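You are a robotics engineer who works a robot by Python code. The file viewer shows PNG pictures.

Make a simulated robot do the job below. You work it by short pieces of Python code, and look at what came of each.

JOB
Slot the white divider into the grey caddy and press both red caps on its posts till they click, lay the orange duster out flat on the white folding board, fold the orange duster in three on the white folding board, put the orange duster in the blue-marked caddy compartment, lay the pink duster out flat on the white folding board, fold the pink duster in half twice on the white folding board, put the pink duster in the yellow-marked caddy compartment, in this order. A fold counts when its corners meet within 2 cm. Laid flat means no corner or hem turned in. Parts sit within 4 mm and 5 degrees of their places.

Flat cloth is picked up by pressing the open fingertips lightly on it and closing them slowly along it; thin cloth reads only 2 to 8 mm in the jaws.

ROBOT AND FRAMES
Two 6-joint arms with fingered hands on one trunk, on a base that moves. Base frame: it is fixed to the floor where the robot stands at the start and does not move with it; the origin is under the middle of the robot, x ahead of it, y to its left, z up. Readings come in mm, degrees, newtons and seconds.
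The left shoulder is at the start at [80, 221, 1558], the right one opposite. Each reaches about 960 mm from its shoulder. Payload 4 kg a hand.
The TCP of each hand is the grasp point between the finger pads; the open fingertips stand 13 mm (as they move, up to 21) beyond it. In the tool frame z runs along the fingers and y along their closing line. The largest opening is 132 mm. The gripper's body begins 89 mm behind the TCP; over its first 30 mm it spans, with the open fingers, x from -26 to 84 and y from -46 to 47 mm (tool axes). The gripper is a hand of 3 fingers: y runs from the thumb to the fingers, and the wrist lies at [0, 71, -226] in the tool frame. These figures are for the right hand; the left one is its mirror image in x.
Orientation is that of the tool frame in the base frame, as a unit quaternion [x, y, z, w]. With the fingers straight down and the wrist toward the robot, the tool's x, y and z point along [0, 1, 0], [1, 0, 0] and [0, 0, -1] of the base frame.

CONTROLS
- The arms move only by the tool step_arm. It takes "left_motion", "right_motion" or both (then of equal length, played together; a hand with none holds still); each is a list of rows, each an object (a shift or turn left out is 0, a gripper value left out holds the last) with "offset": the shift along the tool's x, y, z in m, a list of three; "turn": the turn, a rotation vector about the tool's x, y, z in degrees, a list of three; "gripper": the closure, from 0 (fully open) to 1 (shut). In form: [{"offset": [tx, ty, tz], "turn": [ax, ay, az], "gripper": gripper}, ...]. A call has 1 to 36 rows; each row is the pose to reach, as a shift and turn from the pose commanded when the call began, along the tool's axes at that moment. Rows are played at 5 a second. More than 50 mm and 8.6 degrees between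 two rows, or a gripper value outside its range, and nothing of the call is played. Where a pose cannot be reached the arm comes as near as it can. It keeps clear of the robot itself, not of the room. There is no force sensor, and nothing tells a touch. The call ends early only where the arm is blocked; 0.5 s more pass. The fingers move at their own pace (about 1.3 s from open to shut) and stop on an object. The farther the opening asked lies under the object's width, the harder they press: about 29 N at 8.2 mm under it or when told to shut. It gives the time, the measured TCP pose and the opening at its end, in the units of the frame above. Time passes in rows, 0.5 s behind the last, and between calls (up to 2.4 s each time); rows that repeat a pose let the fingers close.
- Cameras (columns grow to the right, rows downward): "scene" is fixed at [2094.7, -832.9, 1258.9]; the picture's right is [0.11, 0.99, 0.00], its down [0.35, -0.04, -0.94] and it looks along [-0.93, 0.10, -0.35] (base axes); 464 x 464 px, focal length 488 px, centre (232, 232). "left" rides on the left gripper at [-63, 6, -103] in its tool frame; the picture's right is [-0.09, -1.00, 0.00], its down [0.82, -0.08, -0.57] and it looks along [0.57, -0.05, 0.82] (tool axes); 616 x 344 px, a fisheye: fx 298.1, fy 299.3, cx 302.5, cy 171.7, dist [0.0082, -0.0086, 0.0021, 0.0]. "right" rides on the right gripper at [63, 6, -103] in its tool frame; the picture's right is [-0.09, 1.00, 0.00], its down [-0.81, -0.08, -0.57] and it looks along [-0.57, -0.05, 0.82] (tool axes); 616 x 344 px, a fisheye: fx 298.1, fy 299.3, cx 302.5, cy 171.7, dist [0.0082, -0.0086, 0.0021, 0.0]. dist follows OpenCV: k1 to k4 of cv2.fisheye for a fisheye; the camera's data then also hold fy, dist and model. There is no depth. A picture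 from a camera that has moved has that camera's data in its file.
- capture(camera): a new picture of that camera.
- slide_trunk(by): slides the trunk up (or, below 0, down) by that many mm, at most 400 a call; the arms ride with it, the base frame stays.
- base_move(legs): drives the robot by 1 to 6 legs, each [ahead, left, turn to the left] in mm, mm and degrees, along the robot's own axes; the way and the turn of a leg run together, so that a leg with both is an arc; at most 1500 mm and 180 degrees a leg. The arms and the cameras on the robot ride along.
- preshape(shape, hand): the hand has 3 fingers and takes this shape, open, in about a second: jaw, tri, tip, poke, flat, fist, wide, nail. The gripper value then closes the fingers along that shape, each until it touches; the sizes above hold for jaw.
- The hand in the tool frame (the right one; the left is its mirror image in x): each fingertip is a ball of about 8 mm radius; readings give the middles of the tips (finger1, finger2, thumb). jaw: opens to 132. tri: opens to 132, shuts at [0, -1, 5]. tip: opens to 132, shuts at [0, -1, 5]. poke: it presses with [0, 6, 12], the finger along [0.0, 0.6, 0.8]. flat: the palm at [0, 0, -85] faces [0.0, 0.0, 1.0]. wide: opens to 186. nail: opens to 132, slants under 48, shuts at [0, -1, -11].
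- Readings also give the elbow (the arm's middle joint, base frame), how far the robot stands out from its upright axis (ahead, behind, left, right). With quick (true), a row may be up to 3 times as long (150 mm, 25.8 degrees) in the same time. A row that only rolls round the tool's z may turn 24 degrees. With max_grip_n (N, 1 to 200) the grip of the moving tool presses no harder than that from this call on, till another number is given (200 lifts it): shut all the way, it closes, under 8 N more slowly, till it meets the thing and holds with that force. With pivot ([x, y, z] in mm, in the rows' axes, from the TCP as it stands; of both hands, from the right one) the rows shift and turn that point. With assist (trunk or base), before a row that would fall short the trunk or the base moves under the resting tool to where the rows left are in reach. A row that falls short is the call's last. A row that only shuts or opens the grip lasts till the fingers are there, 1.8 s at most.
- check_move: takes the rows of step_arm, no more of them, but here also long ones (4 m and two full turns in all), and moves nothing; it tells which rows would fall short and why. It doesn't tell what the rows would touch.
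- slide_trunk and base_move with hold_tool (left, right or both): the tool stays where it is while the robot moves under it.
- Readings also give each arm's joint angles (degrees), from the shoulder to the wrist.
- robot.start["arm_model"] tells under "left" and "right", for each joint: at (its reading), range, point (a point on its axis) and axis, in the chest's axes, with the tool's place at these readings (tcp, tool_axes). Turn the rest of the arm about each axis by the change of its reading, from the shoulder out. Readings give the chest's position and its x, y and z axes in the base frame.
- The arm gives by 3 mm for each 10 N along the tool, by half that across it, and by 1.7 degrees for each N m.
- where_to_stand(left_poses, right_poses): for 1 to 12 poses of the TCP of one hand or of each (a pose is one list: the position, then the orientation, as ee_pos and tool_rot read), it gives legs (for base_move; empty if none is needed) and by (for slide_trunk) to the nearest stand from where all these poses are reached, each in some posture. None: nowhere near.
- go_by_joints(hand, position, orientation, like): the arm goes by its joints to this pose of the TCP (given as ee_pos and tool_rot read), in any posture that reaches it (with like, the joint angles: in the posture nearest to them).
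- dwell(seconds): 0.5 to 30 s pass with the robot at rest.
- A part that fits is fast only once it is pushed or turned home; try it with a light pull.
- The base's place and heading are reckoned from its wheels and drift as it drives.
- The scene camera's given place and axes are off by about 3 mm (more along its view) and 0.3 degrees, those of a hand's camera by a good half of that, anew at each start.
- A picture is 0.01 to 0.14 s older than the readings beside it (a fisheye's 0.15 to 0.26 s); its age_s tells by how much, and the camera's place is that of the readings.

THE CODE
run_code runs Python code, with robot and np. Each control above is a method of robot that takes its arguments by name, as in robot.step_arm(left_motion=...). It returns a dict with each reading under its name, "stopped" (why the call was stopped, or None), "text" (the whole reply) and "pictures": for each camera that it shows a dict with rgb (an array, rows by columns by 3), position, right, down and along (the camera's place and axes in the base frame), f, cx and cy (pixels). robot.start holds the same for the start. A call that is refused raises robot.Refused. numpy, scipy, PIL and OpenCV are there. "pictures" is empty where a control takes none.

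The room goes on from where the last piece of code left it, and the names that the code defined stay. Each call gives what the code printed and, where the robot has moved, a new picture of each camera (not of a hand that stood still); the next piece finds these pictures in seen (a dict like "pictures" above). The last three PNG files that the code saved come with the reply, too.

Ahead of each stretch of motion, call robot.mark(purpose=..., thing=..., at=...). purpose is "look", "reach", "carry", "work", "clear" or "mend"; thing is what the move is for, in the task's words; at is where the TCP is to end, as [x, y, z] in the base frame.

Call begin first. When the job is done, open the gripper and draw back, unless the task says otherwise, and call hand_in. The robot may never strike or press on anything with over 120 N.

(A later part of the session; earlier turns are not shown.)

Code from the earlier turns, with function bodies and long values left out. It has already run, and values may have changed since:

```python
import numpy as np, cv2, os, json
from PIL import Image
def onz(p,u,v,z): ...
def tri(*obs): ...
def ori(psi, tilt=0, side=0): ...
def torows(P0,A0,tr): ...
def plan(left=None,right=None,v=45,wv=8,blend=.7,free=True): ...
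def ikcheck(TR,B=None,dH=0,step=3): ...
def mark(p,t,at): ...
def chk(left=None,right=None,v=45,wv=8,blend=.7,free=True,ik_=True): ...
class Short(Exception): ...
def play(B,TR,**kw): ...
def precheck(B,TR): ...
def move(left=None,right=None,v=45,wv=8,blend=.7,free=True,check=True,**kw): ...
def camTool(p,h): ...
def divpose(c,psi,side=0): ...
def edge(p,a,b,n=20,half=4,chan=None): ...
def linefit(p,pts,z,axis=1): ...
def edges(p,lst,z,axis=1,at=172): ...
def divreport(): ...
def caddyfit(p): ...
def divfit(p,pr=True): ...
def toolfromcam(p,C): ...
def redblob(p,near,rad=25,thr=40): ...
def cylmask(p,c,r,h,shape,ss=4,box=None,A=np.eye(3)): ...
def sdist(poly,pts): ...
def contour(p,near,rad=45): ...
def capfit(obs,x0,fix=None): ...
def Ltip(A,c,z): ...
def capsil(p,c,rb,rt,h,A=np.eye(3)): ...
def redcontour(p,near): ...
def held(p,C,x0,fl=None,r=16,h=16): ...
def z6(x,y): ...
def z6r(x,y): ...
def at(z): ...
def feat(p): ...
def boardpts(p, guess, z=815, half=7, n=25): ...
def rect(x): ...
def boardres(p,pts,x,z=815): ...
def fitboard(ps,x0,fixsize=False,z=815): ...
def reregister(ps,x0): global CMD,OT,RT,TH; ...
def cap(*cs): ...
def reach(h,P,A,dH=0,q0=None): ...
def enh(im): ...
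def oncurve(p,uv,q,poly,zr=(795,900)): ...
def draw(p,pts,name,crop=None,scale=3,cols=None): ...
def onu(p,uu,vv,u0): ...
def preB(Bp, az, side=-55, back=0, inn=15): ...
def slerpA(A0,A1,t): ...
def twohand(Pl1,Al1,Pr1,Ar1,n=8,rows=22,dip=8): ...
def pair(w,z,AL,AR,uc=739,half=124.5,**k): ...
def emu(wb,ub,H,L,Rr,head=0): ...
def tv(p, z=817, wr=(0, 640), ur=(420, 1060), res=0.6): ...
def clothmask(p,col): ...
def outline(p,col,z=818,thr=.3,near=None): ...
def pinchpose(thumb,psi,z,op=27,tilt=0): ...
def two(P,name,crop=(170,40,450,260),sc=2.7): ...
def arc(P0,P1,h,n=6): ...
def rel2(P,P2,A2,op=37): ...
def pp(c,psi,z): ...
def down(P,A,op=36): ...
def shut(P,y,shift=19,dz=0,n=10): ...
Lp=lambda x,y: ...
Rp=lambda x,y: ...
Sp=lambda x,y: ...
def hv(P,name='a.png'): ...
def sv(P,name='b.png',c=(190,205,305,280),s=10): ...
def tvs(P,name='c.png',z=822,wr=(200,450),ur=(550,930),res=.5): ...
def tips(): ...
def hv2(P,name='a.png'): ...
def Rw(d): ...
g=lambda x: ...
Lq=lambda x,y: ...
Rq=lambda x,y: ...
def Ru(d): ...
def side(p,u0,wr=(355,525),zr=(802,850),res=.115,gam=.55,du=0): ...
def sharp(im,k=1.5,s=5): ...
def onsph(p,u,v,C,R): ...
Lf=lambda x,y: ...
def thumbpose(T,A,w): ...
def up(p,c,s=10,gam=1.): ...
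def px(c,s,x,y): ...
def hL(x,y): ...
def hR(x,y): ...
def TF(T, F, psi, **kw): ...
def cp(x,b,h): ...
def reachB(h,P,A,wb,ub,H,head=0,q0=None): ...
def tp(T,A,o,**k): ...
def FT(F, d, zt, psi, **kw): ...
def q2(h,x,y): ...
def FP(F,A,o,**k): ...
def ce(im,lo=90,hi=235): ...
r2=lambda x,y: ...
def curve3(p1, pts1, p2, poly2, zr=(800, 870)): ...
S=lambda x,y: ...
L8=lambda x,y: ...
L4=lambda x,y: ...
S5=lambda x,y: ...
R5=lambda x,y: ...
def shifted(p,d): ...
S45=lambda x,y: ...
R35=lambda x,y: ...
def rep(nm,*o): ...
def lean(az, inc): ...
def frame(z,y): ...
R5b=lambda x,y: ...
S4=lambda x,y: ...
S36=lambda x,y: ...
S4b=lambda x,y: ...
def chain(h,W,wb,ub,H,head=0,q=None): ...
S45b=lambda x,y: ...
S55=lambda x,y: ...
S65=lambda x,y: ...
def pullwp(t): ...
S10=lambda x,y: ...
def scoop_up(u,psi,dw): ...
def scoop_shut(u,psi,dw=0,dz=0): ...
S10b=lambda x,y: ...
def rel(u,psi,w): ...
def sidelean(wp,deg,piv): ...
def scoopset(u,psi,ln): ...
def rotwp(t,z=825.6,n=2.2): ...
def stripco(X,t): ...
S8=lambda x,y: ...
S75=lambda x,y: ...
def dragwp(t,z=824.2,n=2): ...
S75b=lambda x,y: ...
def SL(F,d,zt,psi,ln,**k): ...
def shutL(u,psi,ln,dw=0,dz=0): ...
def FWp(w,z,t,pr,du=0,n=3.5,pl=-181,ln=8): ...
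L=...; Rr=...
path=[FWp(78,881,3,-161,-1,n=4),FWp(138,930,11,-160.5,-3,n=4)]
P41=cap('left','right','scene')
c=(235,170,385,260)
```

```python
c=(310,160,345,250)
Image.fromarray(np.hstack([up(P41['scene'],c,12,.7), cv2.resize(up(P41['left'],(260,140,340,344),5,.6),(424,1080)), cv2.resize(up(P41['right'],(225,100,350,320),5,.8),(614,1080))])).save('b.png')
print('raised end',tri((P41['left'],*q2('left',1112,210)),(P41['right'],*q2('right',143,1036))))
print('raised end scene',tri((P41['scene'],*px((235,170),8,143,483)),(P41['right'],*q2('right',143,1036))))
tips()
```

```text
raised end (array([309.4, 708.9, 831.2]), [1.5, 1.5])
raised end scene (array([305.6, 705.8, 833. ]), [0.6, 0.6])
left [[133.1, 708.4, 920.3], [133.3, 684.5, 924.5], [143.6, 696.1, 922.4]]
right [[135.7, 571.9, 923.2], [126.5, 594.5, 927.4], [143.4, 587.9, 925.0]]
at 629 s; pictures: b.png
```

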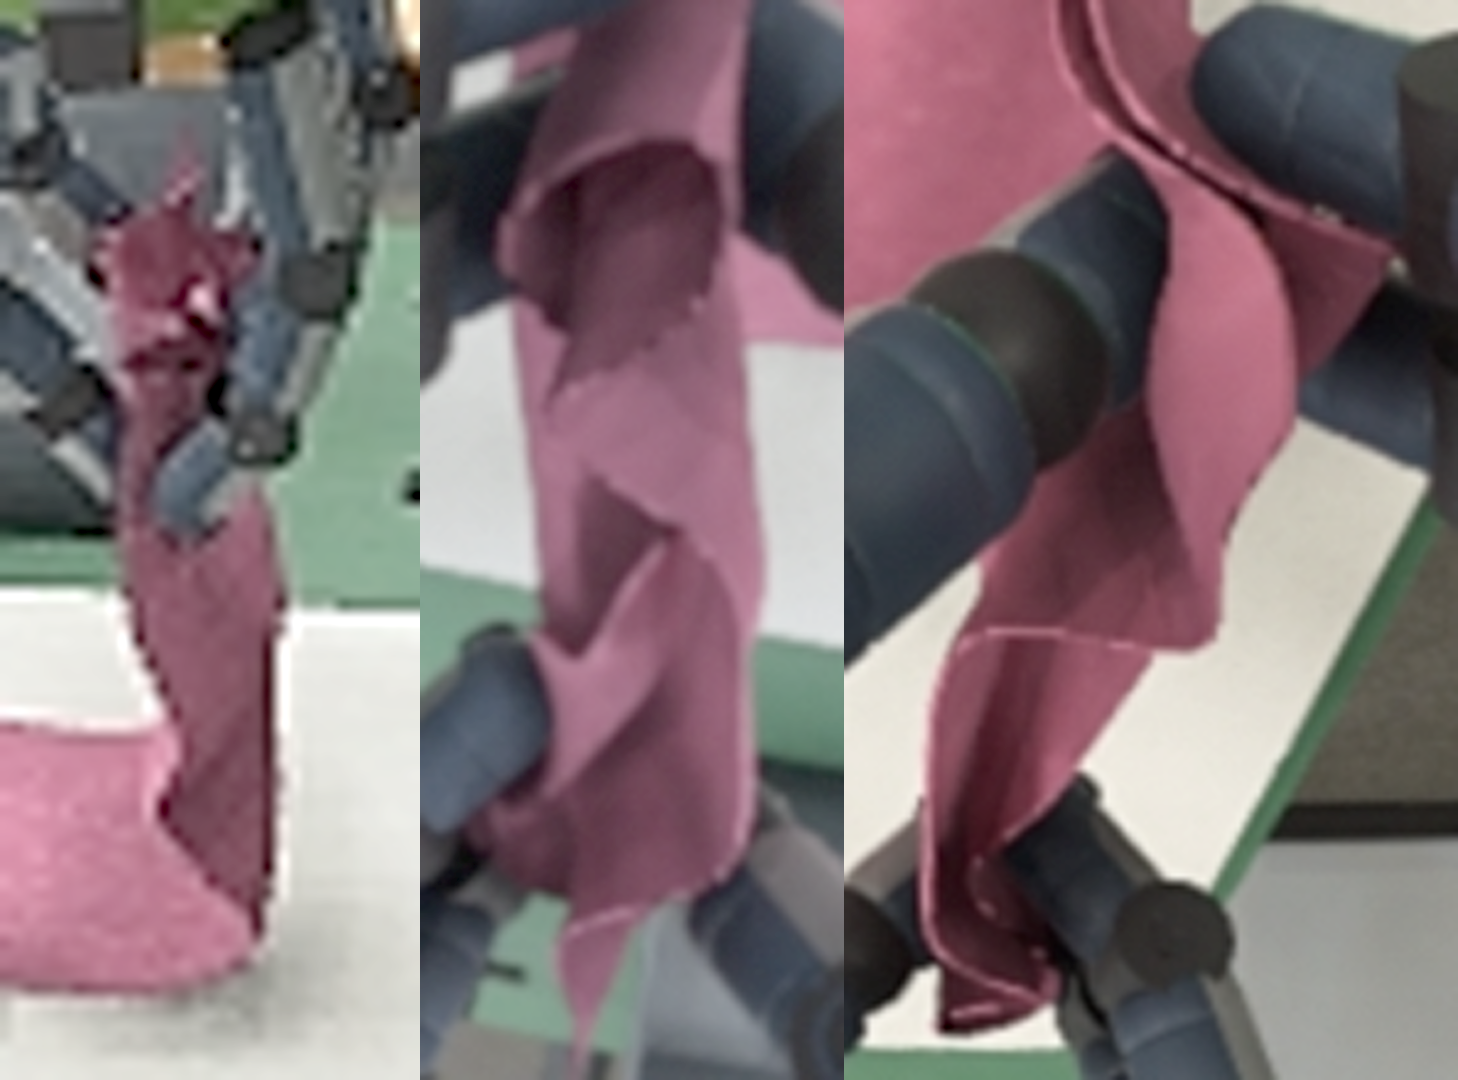

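```python
S=lambda x,y:(P41['scene'],*px((310,160),12,x,y)); Lc=lambda x,y:(P41['left'],260+(x-420+.5)/5.3-.5,140+(y+.5)/5.294-.5); Rc=lambda x,y:(P41['right'],225+(x-844+.5)/4.912-.5,100+(y+.5)/4.909-.5)
print('left hem',tri(S(170,355),Lc(650,140)),tri(Lc(650,140),Rc(1000,1022)),tri(S(170,355),Rc(1000,1022)))
print('spike',tri(S(190,125),Lc(580,1080)),tri(S(190,125),Rc(1200,590)),tri(S(190,125),Rc(1215,640)))
print('lower corner',tri(S(255,250),Rc(1395,255)),tri(Lc(470,820),Rc(1395,255)))
for z in (950,960,970,980): print(z,onz(*Rc(1395,255),z).round(),onz(*Rc(1200,590),z).round(),onz(*Rc(1150,360),z).round(),onz(*Rc(1295,380),z).round())
```

```text
left hem (array([138.6, 709.5, 949.9]), [3.7, 3.7]) (array([139. , 703.7, 942.8]), [2.1, 2.1]) (array([137. , 695.7, 946.9]), [1.4, 1.4])
spike (array([141.8, 508.4, 951.3]), [0.8, 0.8]) (array([141.5, 583.2, 967. ]), [2.5, 2.5]) (array([140.6, 586.6, 968. ]), [1.7, 1.7])
lower corner (array([124.9, 576.3, 938.8]), [1.3, 1.3]) (array([124. , 577.4, 937.5]), [1.5, 1.5])
950 [132. 568. 950.] [136. 602. 950.] [146. 579. 950.] [136. 580. 950.]
960 [137. 561. 960.] [141. 591. 960.] [149. 571. 960.] [140. 571. 960.]
970 [143. 554. 970.] [146. 579. 970.] [153. 562. 970.] [145. 563. 970.]
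980 [148. 547. 980.] [150. 567. 980.] [156. 554. 980.] [150. 554. 980.]
at 629 s; pictures: none, as the robot has not moved
```

```python
def FW2(wl,wr,z,t,pr,ul,ur,n=3.5,pl=-181,ln=8):
    return (dict(p=[wl,ul,z],A=Ru(-ln)@ori(pl,t),n=n),dict(p=[wr,ur,z],A=Ru(ln)@ori(pr,t),n=n))
path=[FW2(197,191,895,18,-161,694,581,n=4),FW2(246,235,862,23,-163,692,578,n=4)]
move([p[0] for p in path],[p[1] for p in path],free=False); tips()
P42=cap('left','right','scene'); hv2(P42)
c=(235,180,345,260)
Image.fromarray(up(P42['scene'],c,11)).save('b.png')
tvs(P42,z=820,wr=(80,380),ur=(500,800),res=.5)
```

```text
left at [246.5 692.6 860.3] err [ 0.5  0.6 -1.7] rot [-0.   0.3  0.2] w 0.0 H 1444.0 t 631.8
  right at [233.7 577.6 861.8] err [-1.3 -0.4 -0.2] rot [ 0.  -0.2  0.2] w 0.0 H 1444.0 t 631.8
left [[240.9, 703.8, 854.2], [241.3, 679.9, 858.3], [251.3, 691.2, 854.0]]
right [[231.0, 564.1, 856.3], [223.7, 587.4, 860.3], [239.0, 580.1, 855.5]]
at 632 s; pictures: scene, right, left, a.png, b.png, c.png
```

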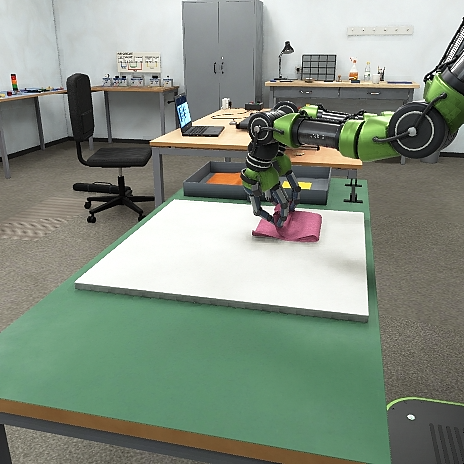

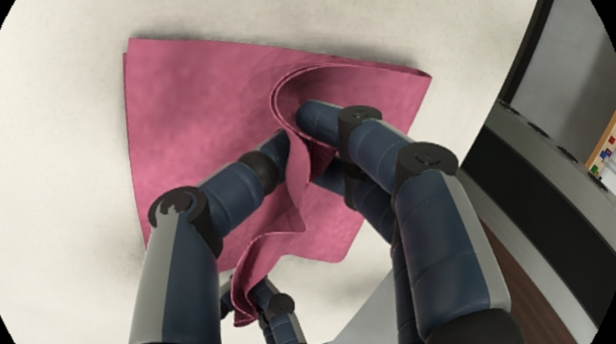

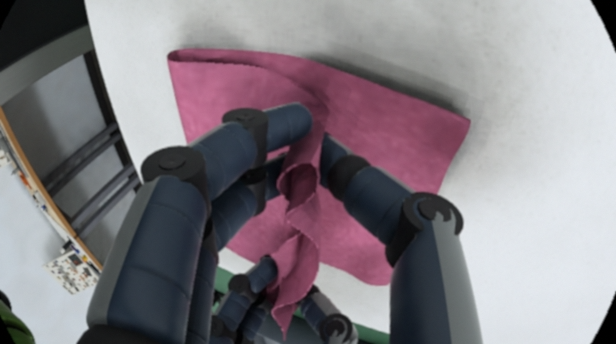

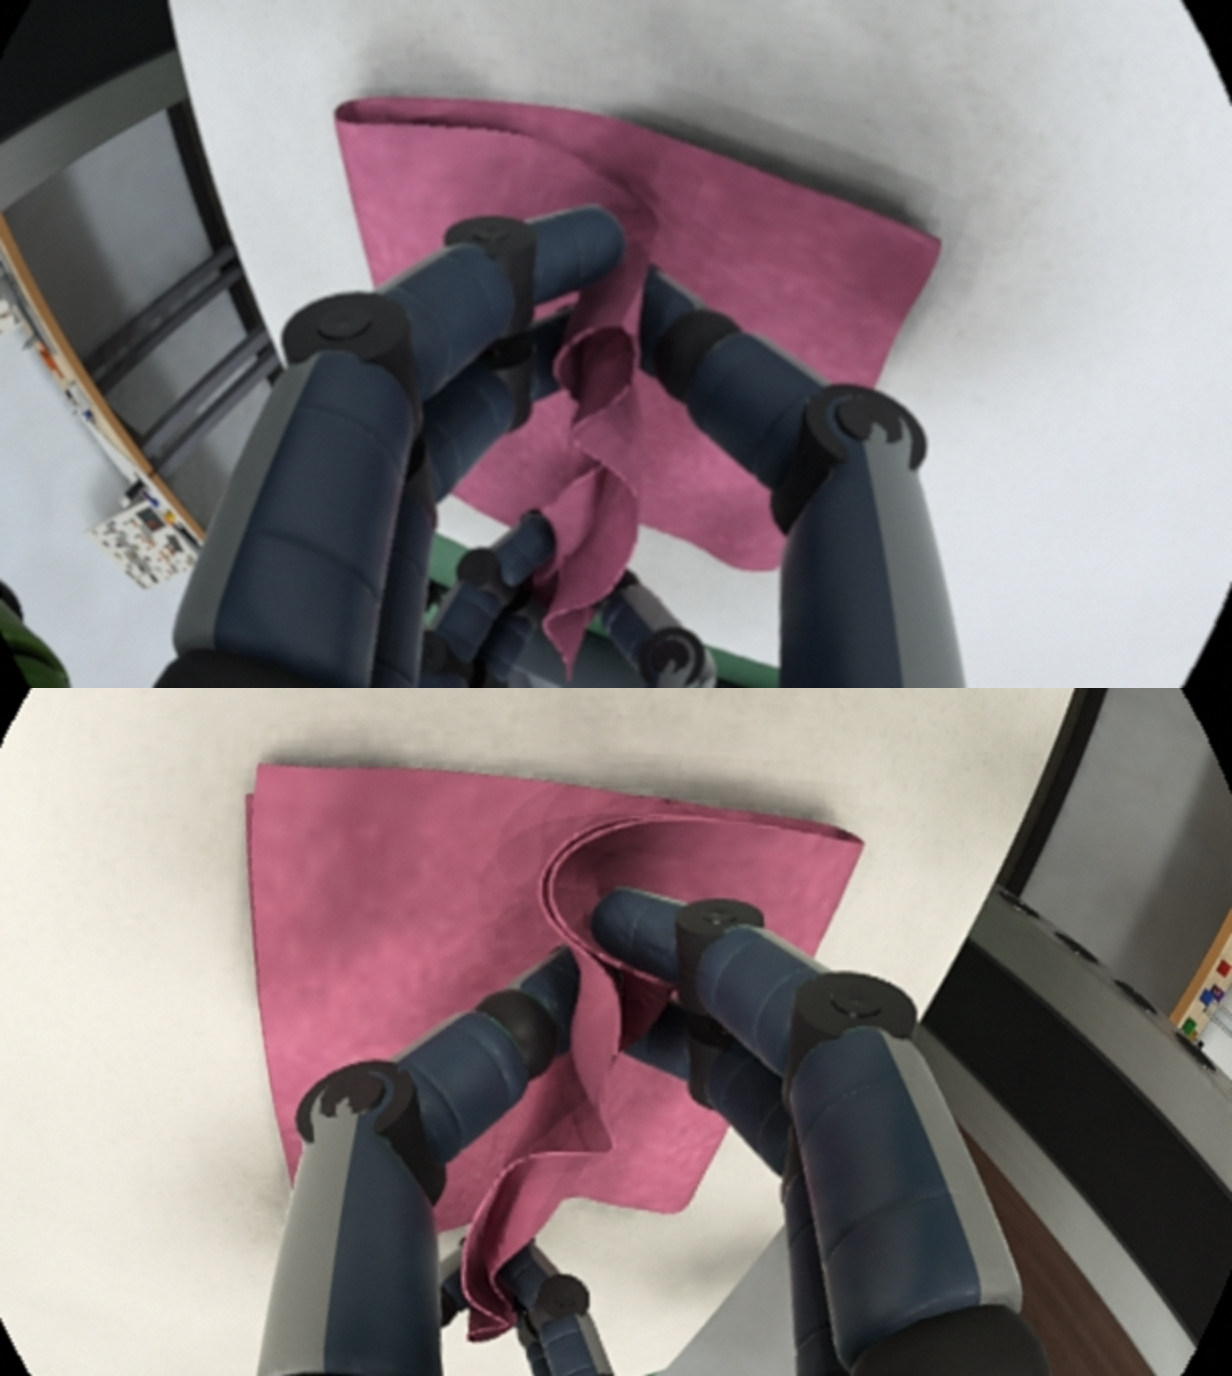

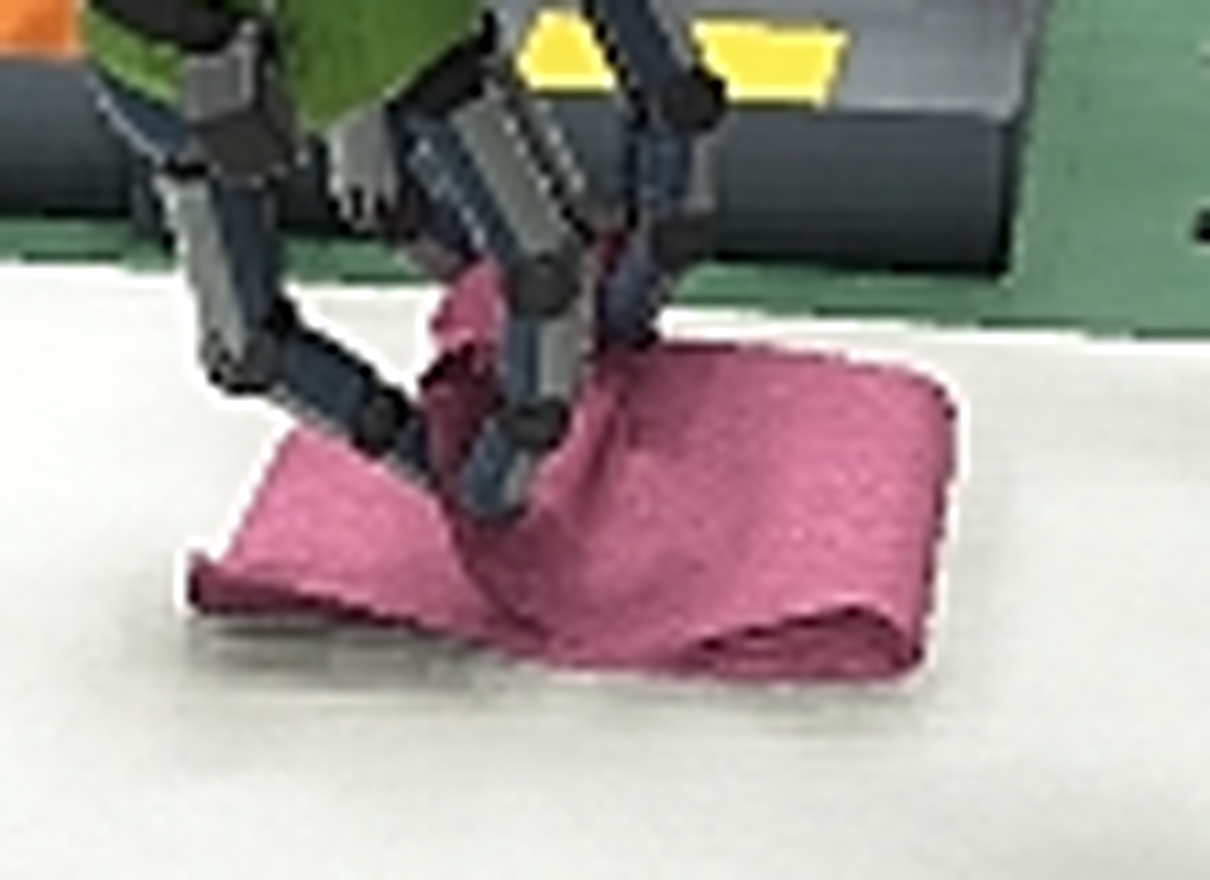

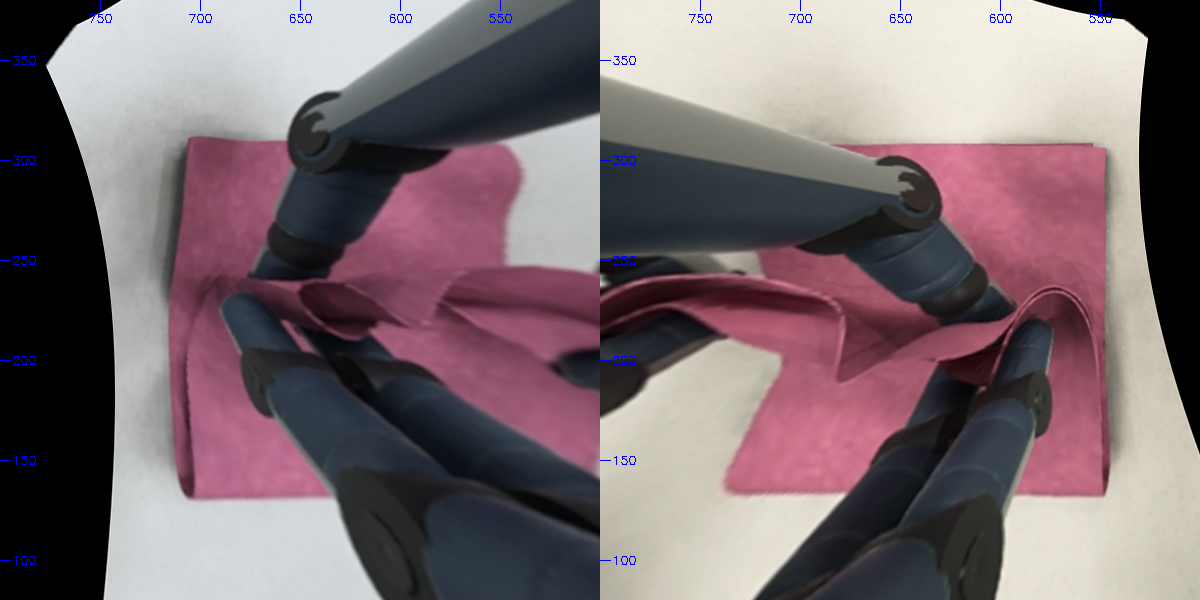

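```python
def relL(u,psi,w,ln):
    y=np.array([np.cos(np.radians(psi)),np.sin(np.radians(psi))]); F=np.array([w,u])+y*6
    return [dict(p=[w,u,840],A=Ru(ln)@ori(psi,23),n=3),dict(n=1),SL([*F,837],28,834,psi,ln,n=2),SL([*(F-y*1),838],54,836,psi,ln,n=3),dict(n=1)]
L=relL(691,-181,279,-8); Rr=relL(576,-164,269,8)
print(chain('right',[w for w in Rr if 'p' in w],-303,745,1444))
move(L,Rr,free=False); tips()
P43=cap('left','right','scene'); hv2(P43)
Image.fromarray(up(P43['scene'],c,11)).save('b.png')
tvs(P43,z=822,wr=(80,380),ur=(500,800),res=.5)
```

```text
[([-3, 21, 69, 12, -74, 167], 0.0), ([-2, 12, 81, 16, -62, 164], 0.0), ([-2, 11, 82, 18, -57, 163], 0.0)]
  left at [300.9 692.3 839.4] err [ 0.1  1.2 -2.3] rot [0.3 0.3 0.1] w 35.5 H 1444.0 t 634.6
  right at [290.1 583.3 842.5] err [ 0.2  1.9 -0.2] rot [-0.   0.   0.4] w 36.5 H 1444.0 t 634.6
left [[275.1, 704.1, 834.0], [274.6, 680.6, 837.6], [327.7, 691.5, 834.2]]
right [[268.5, 564.9, 836.2], [261.5, 588.3, 839.3], [316.4, 591.8, 837.9]]
at 635 s; pictures: scene, right, left, a.png, b.png, c.png
```

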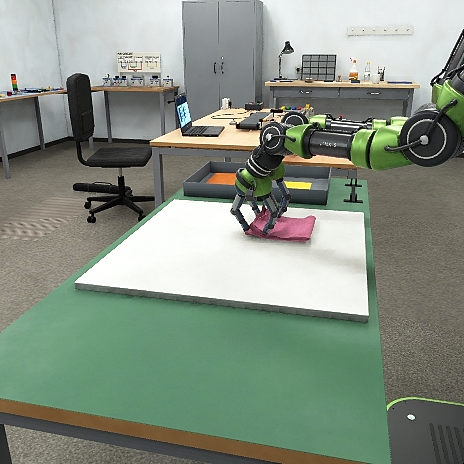

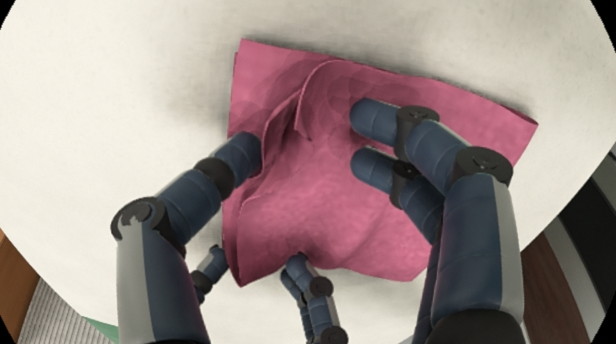

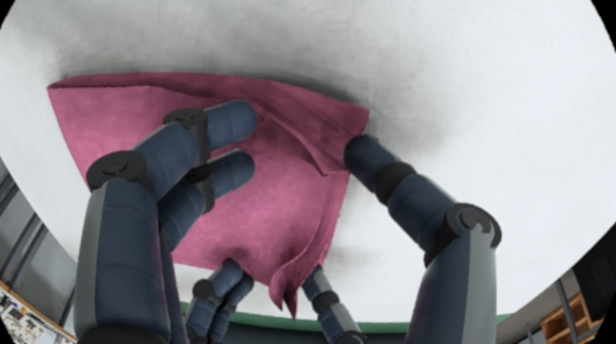

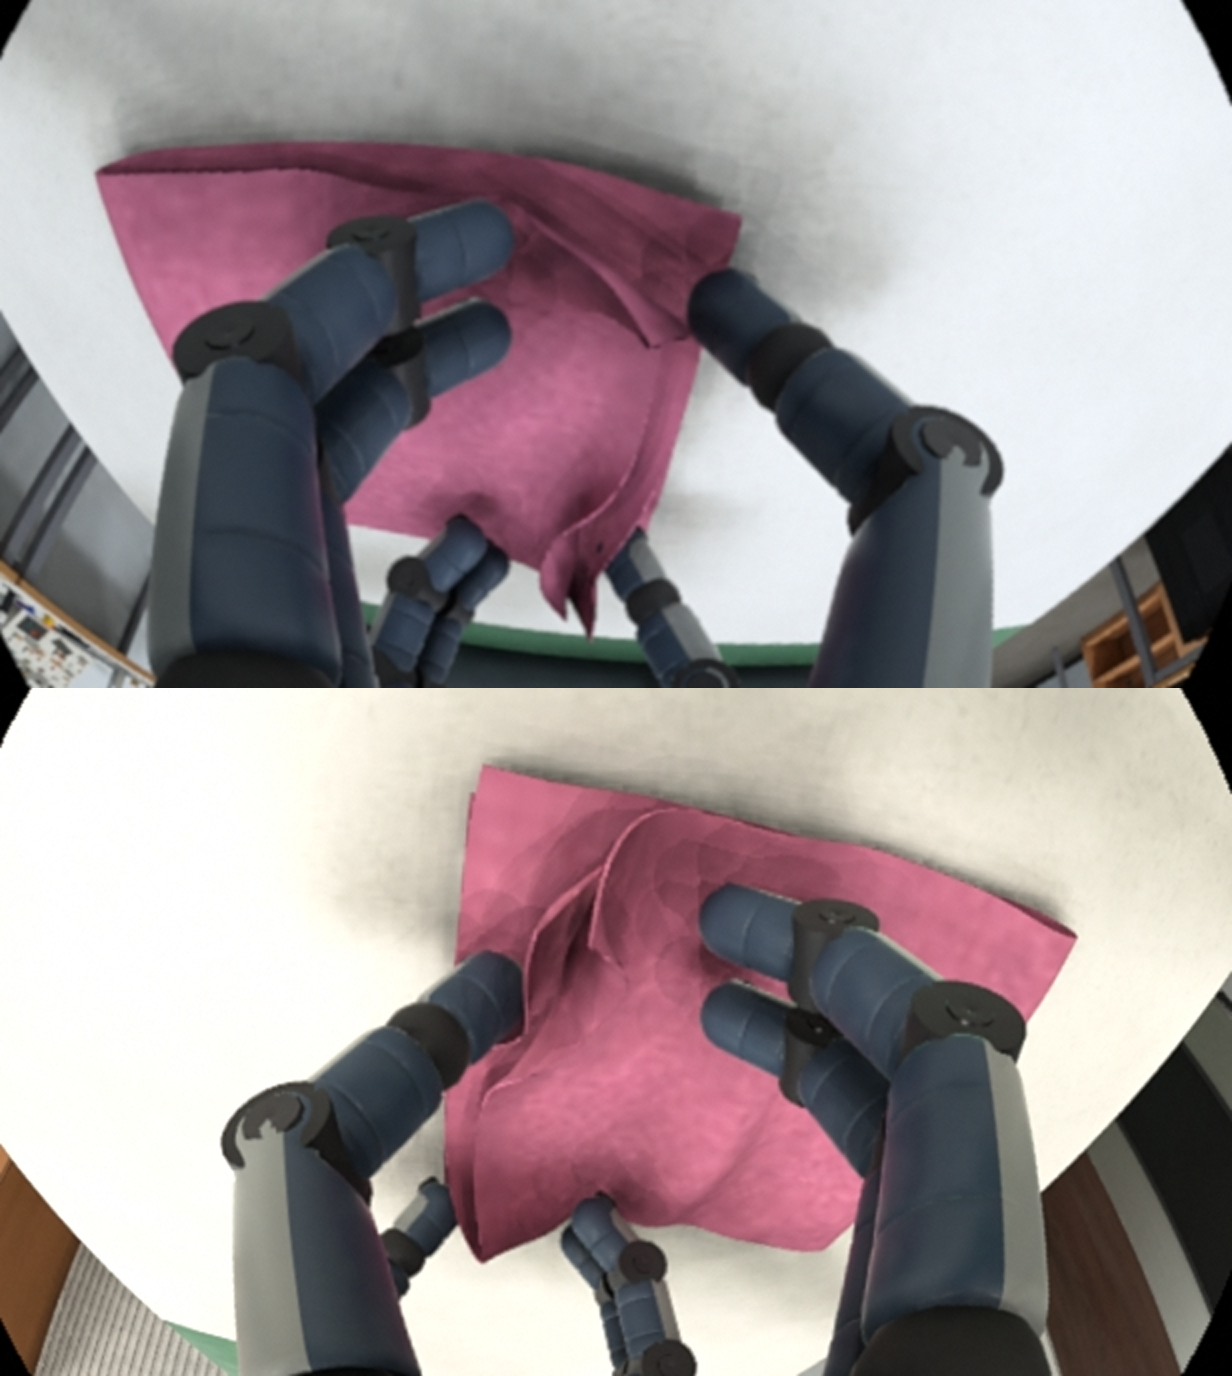

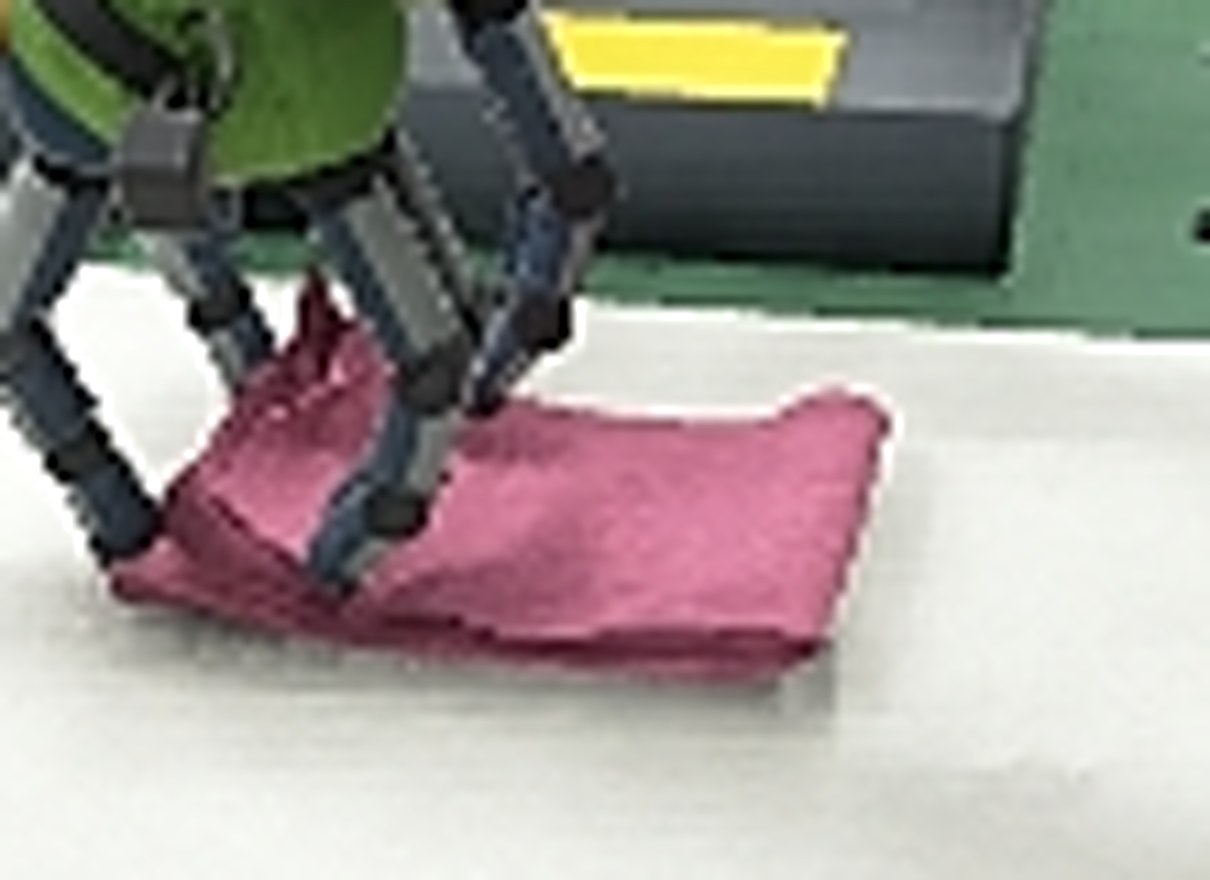

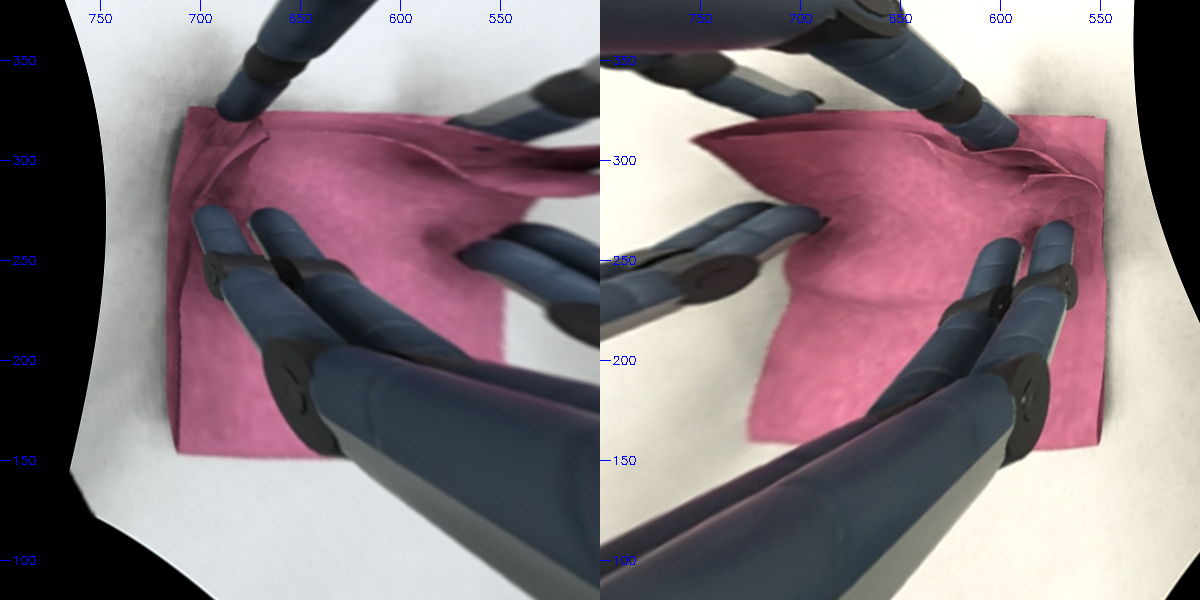

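```python
Lq=lambda P,x,y:(P['left'],*q2('left',x,y)); Rq=lambda P,x,y:(P['right'],*q2('right',x,y))
print('outer',tri(Lq(P43,566,620),Rq(P43,590,948)))
print('inner',tri(Lq(P43,590,638),Rq(P43,524,1036)))
print('left top',tri(Lq(P43,652,347),Rq(P43,482,1262)))
print('far corners',onz(*Rq(P43,484,766),820),onz(*Rq(P43,471,795),818), 'left',onz(*Lq(P43,741,216),826))
Image.fromarray(np.hstack([up(P43['right'],(215,25,385,215),6,.9),up(P43['left'],(250,154,340,344),6,.7)])).save('b.png')
```

```text
outer (array([296.1, 563.2, 855.5]), [0.2, 0.2])
inner (array([304.8, 574.8, 865.5]), [0.1, 0.1])
left top (array([309.2, 692.1, 850.5]), [0.2, 0.2])
far corners [320.3 547.7 820. ] [322.6 555.  818. ] left [325.8 708.2 826. ]
at 635 s; pictures: b.png
```

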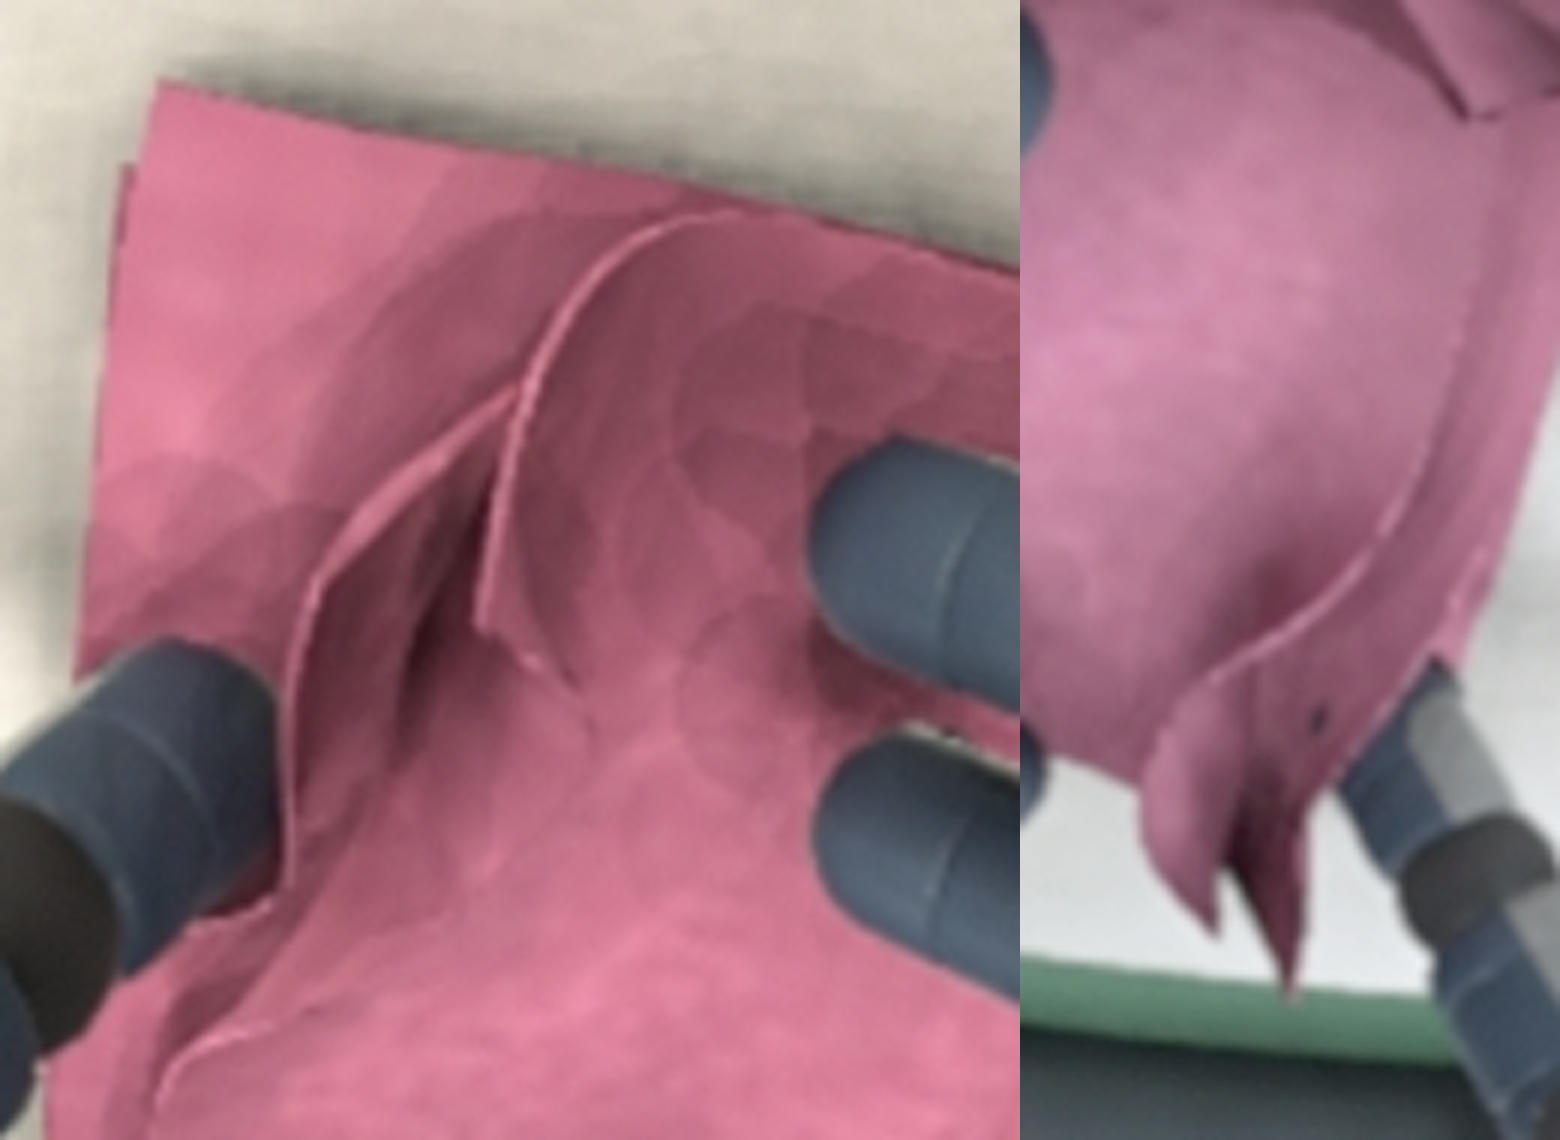

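```python
L=[SL([277,692,838],74,840,-181,-8,n=2.5),SL([304,700,838],72,847,-181,-8,n=3.5),SL([310,704,868],66,876,-181,-8,n=2.5)]
Rr=[SL([266,576,838],74,840,-164,8,n=2.5),SL([297,566,837],72,846,-164,8,n=3.5),SL([303,562,868],66,876,-164,8,n=2.5)]
print(chain('right',Rr,-303,745,1444))
move(L,Rr,free=False); tips()
P44=cap('left','right','scene'); hv2(P44)
Image.fromarray(up(P44['scene'],c,11)).save('b.png')
tvs(P44,z=824,wr=(100,400),ur=(500,800),res=.5)
```

```text
[([-2, 11, 82, 19, -53, 163], 0.0), ([0, 12, 79, 24, -47, 158], 0.0), ([1, 13, 84, 23, -52, 160], 0.0)]
  left at [342.7 706.3 875.9] err [ 0.6  1.6 -0.7] rot [ 0.2 -0.1  0.1] w 49.4 H 1444.0 t 637.6
  right at [333.6 568.9 876.5] err [-0.3 -0.7 -1.2] rot [-0.4 -0.1  0. ] w 49.5 H 1444.0 t 637.6
left [[311.4, 717.7, 866.7], [310.5, 693.4, 869.0], [376.7, 706.0, 875.7]]
right [[307.1, 549.6, 865.8], [299.4, 572.3, 868.6], [366.4, 578.2, 877.5]]
at 638 s; pictures: scene, right, left, a.png, b.png, c.png
```

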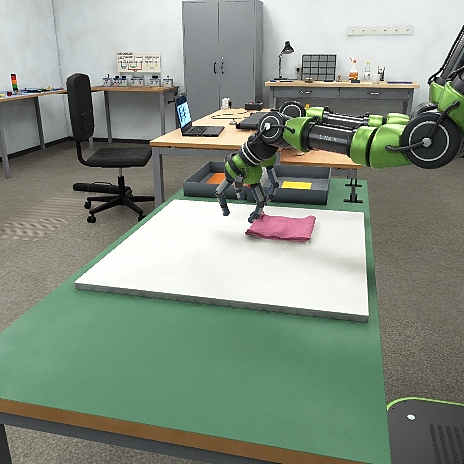

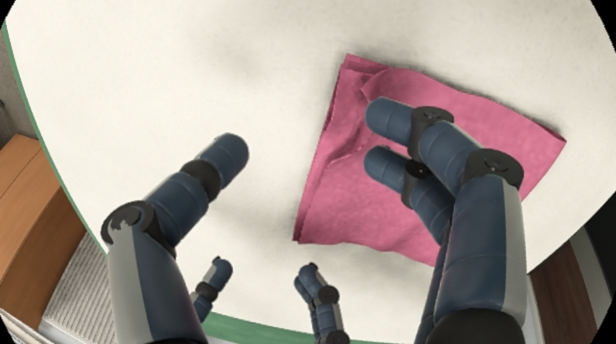

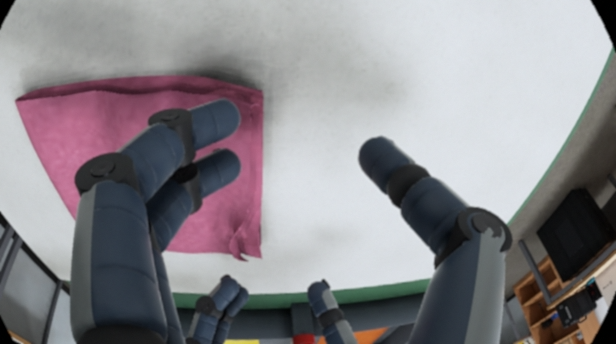

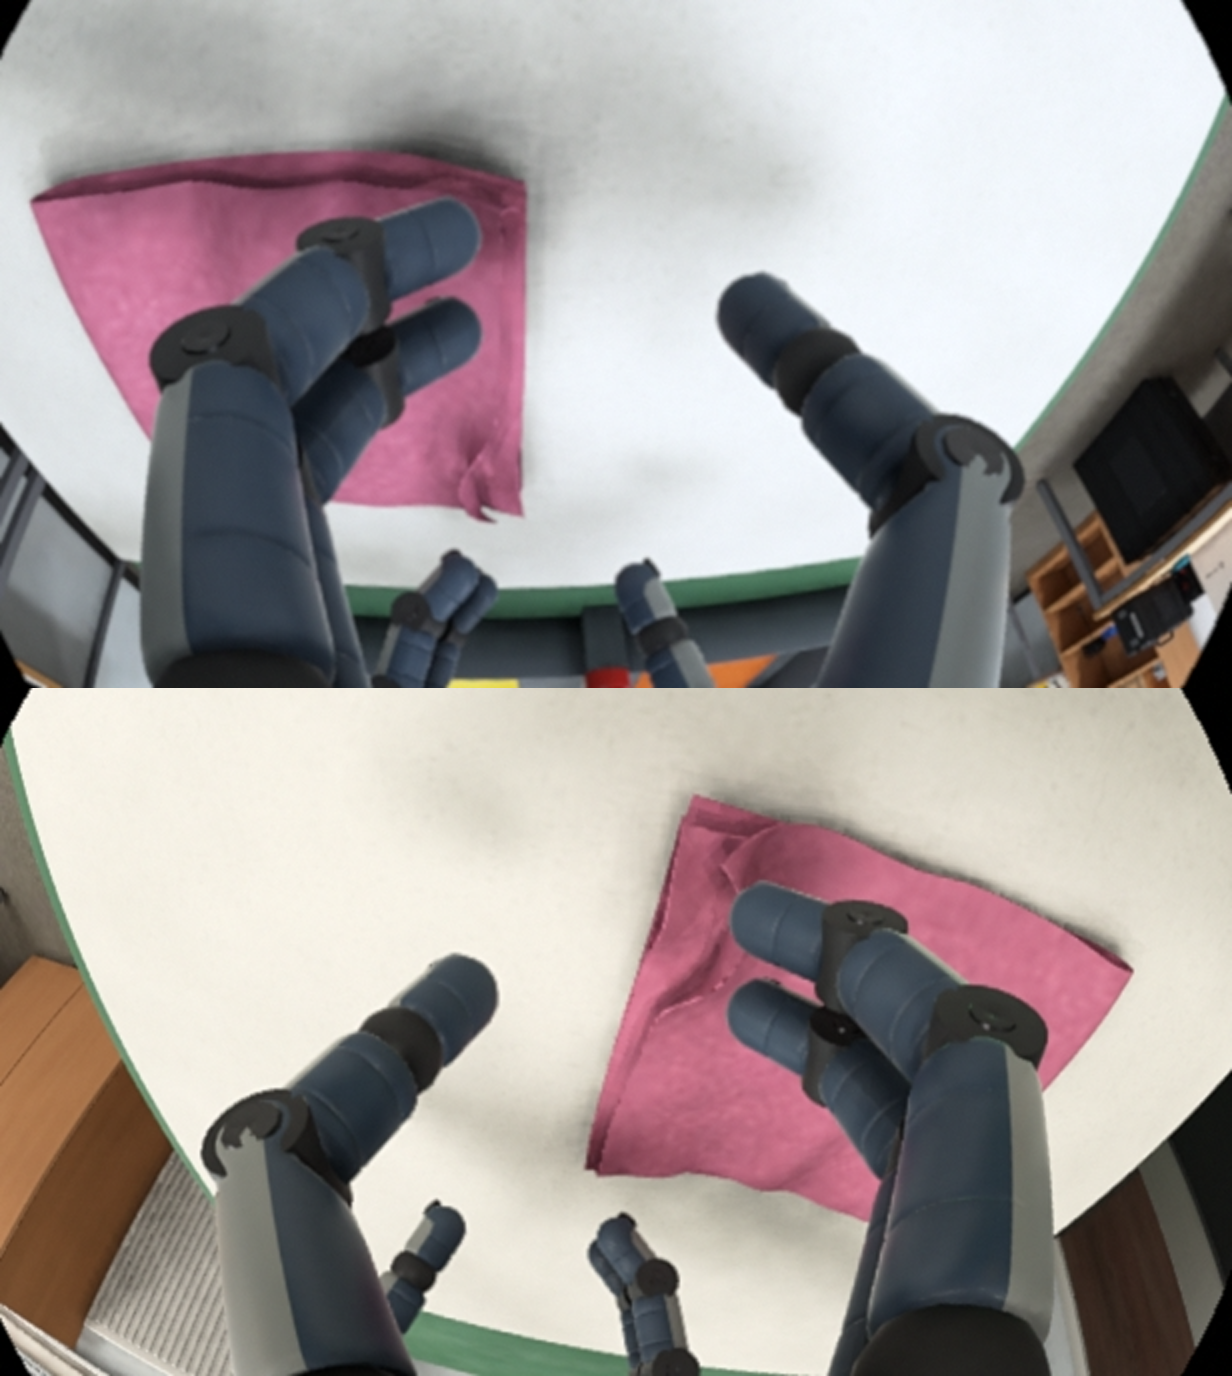

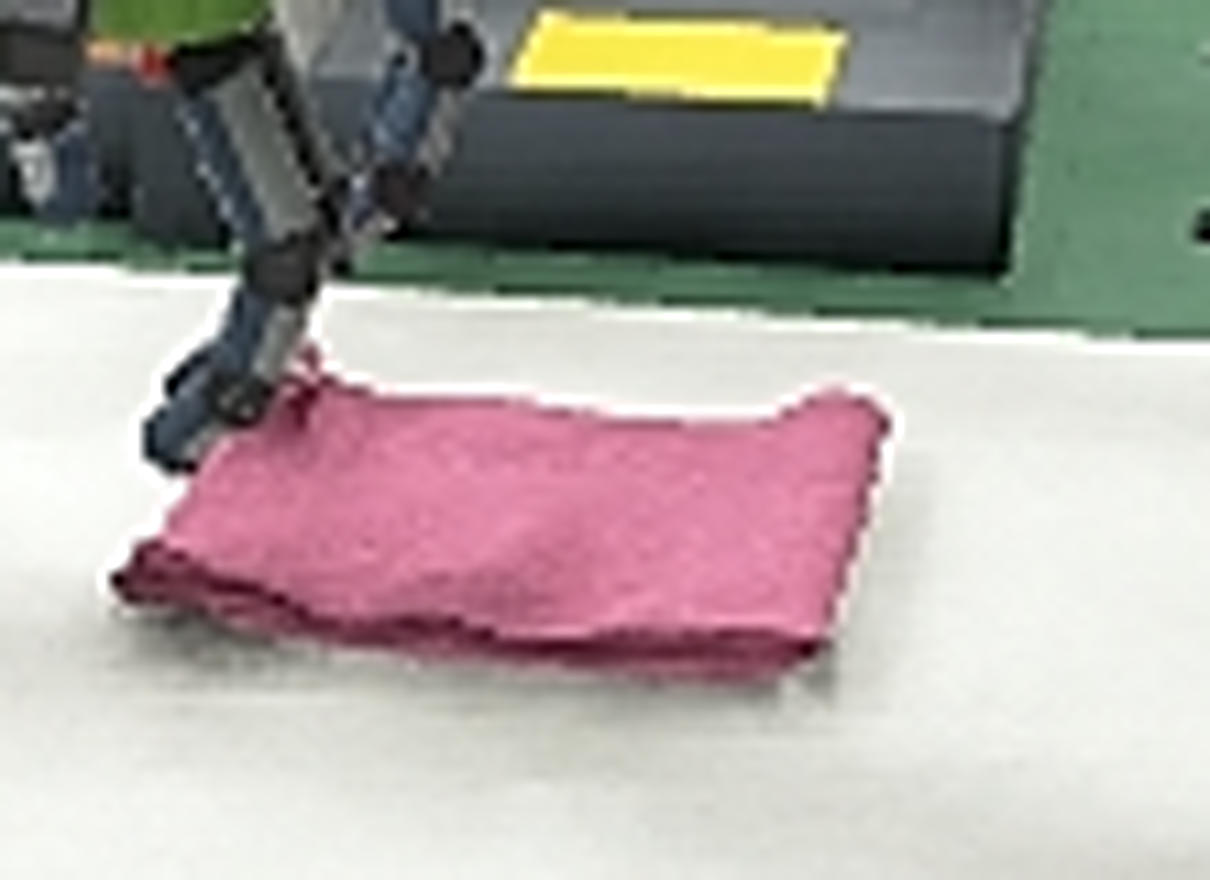

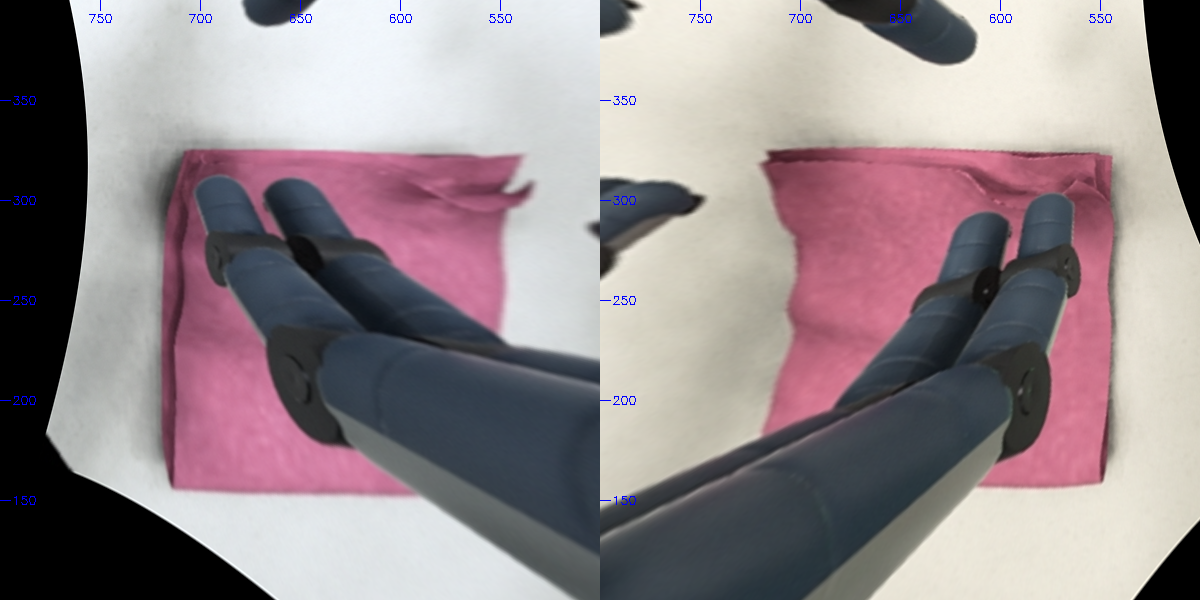

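```python
cr=(310,40,410,180); cl=(200,200,280,275)
Image.fromarray(np.hstack([up(P44['right'],cr,8,1.1),cv2.copyMakeBorder(up(P44['left'],cl,8,.9),0,520,0,0,0)])).save('b.png')
```

```text
at 638 s; pictures: b.png
```

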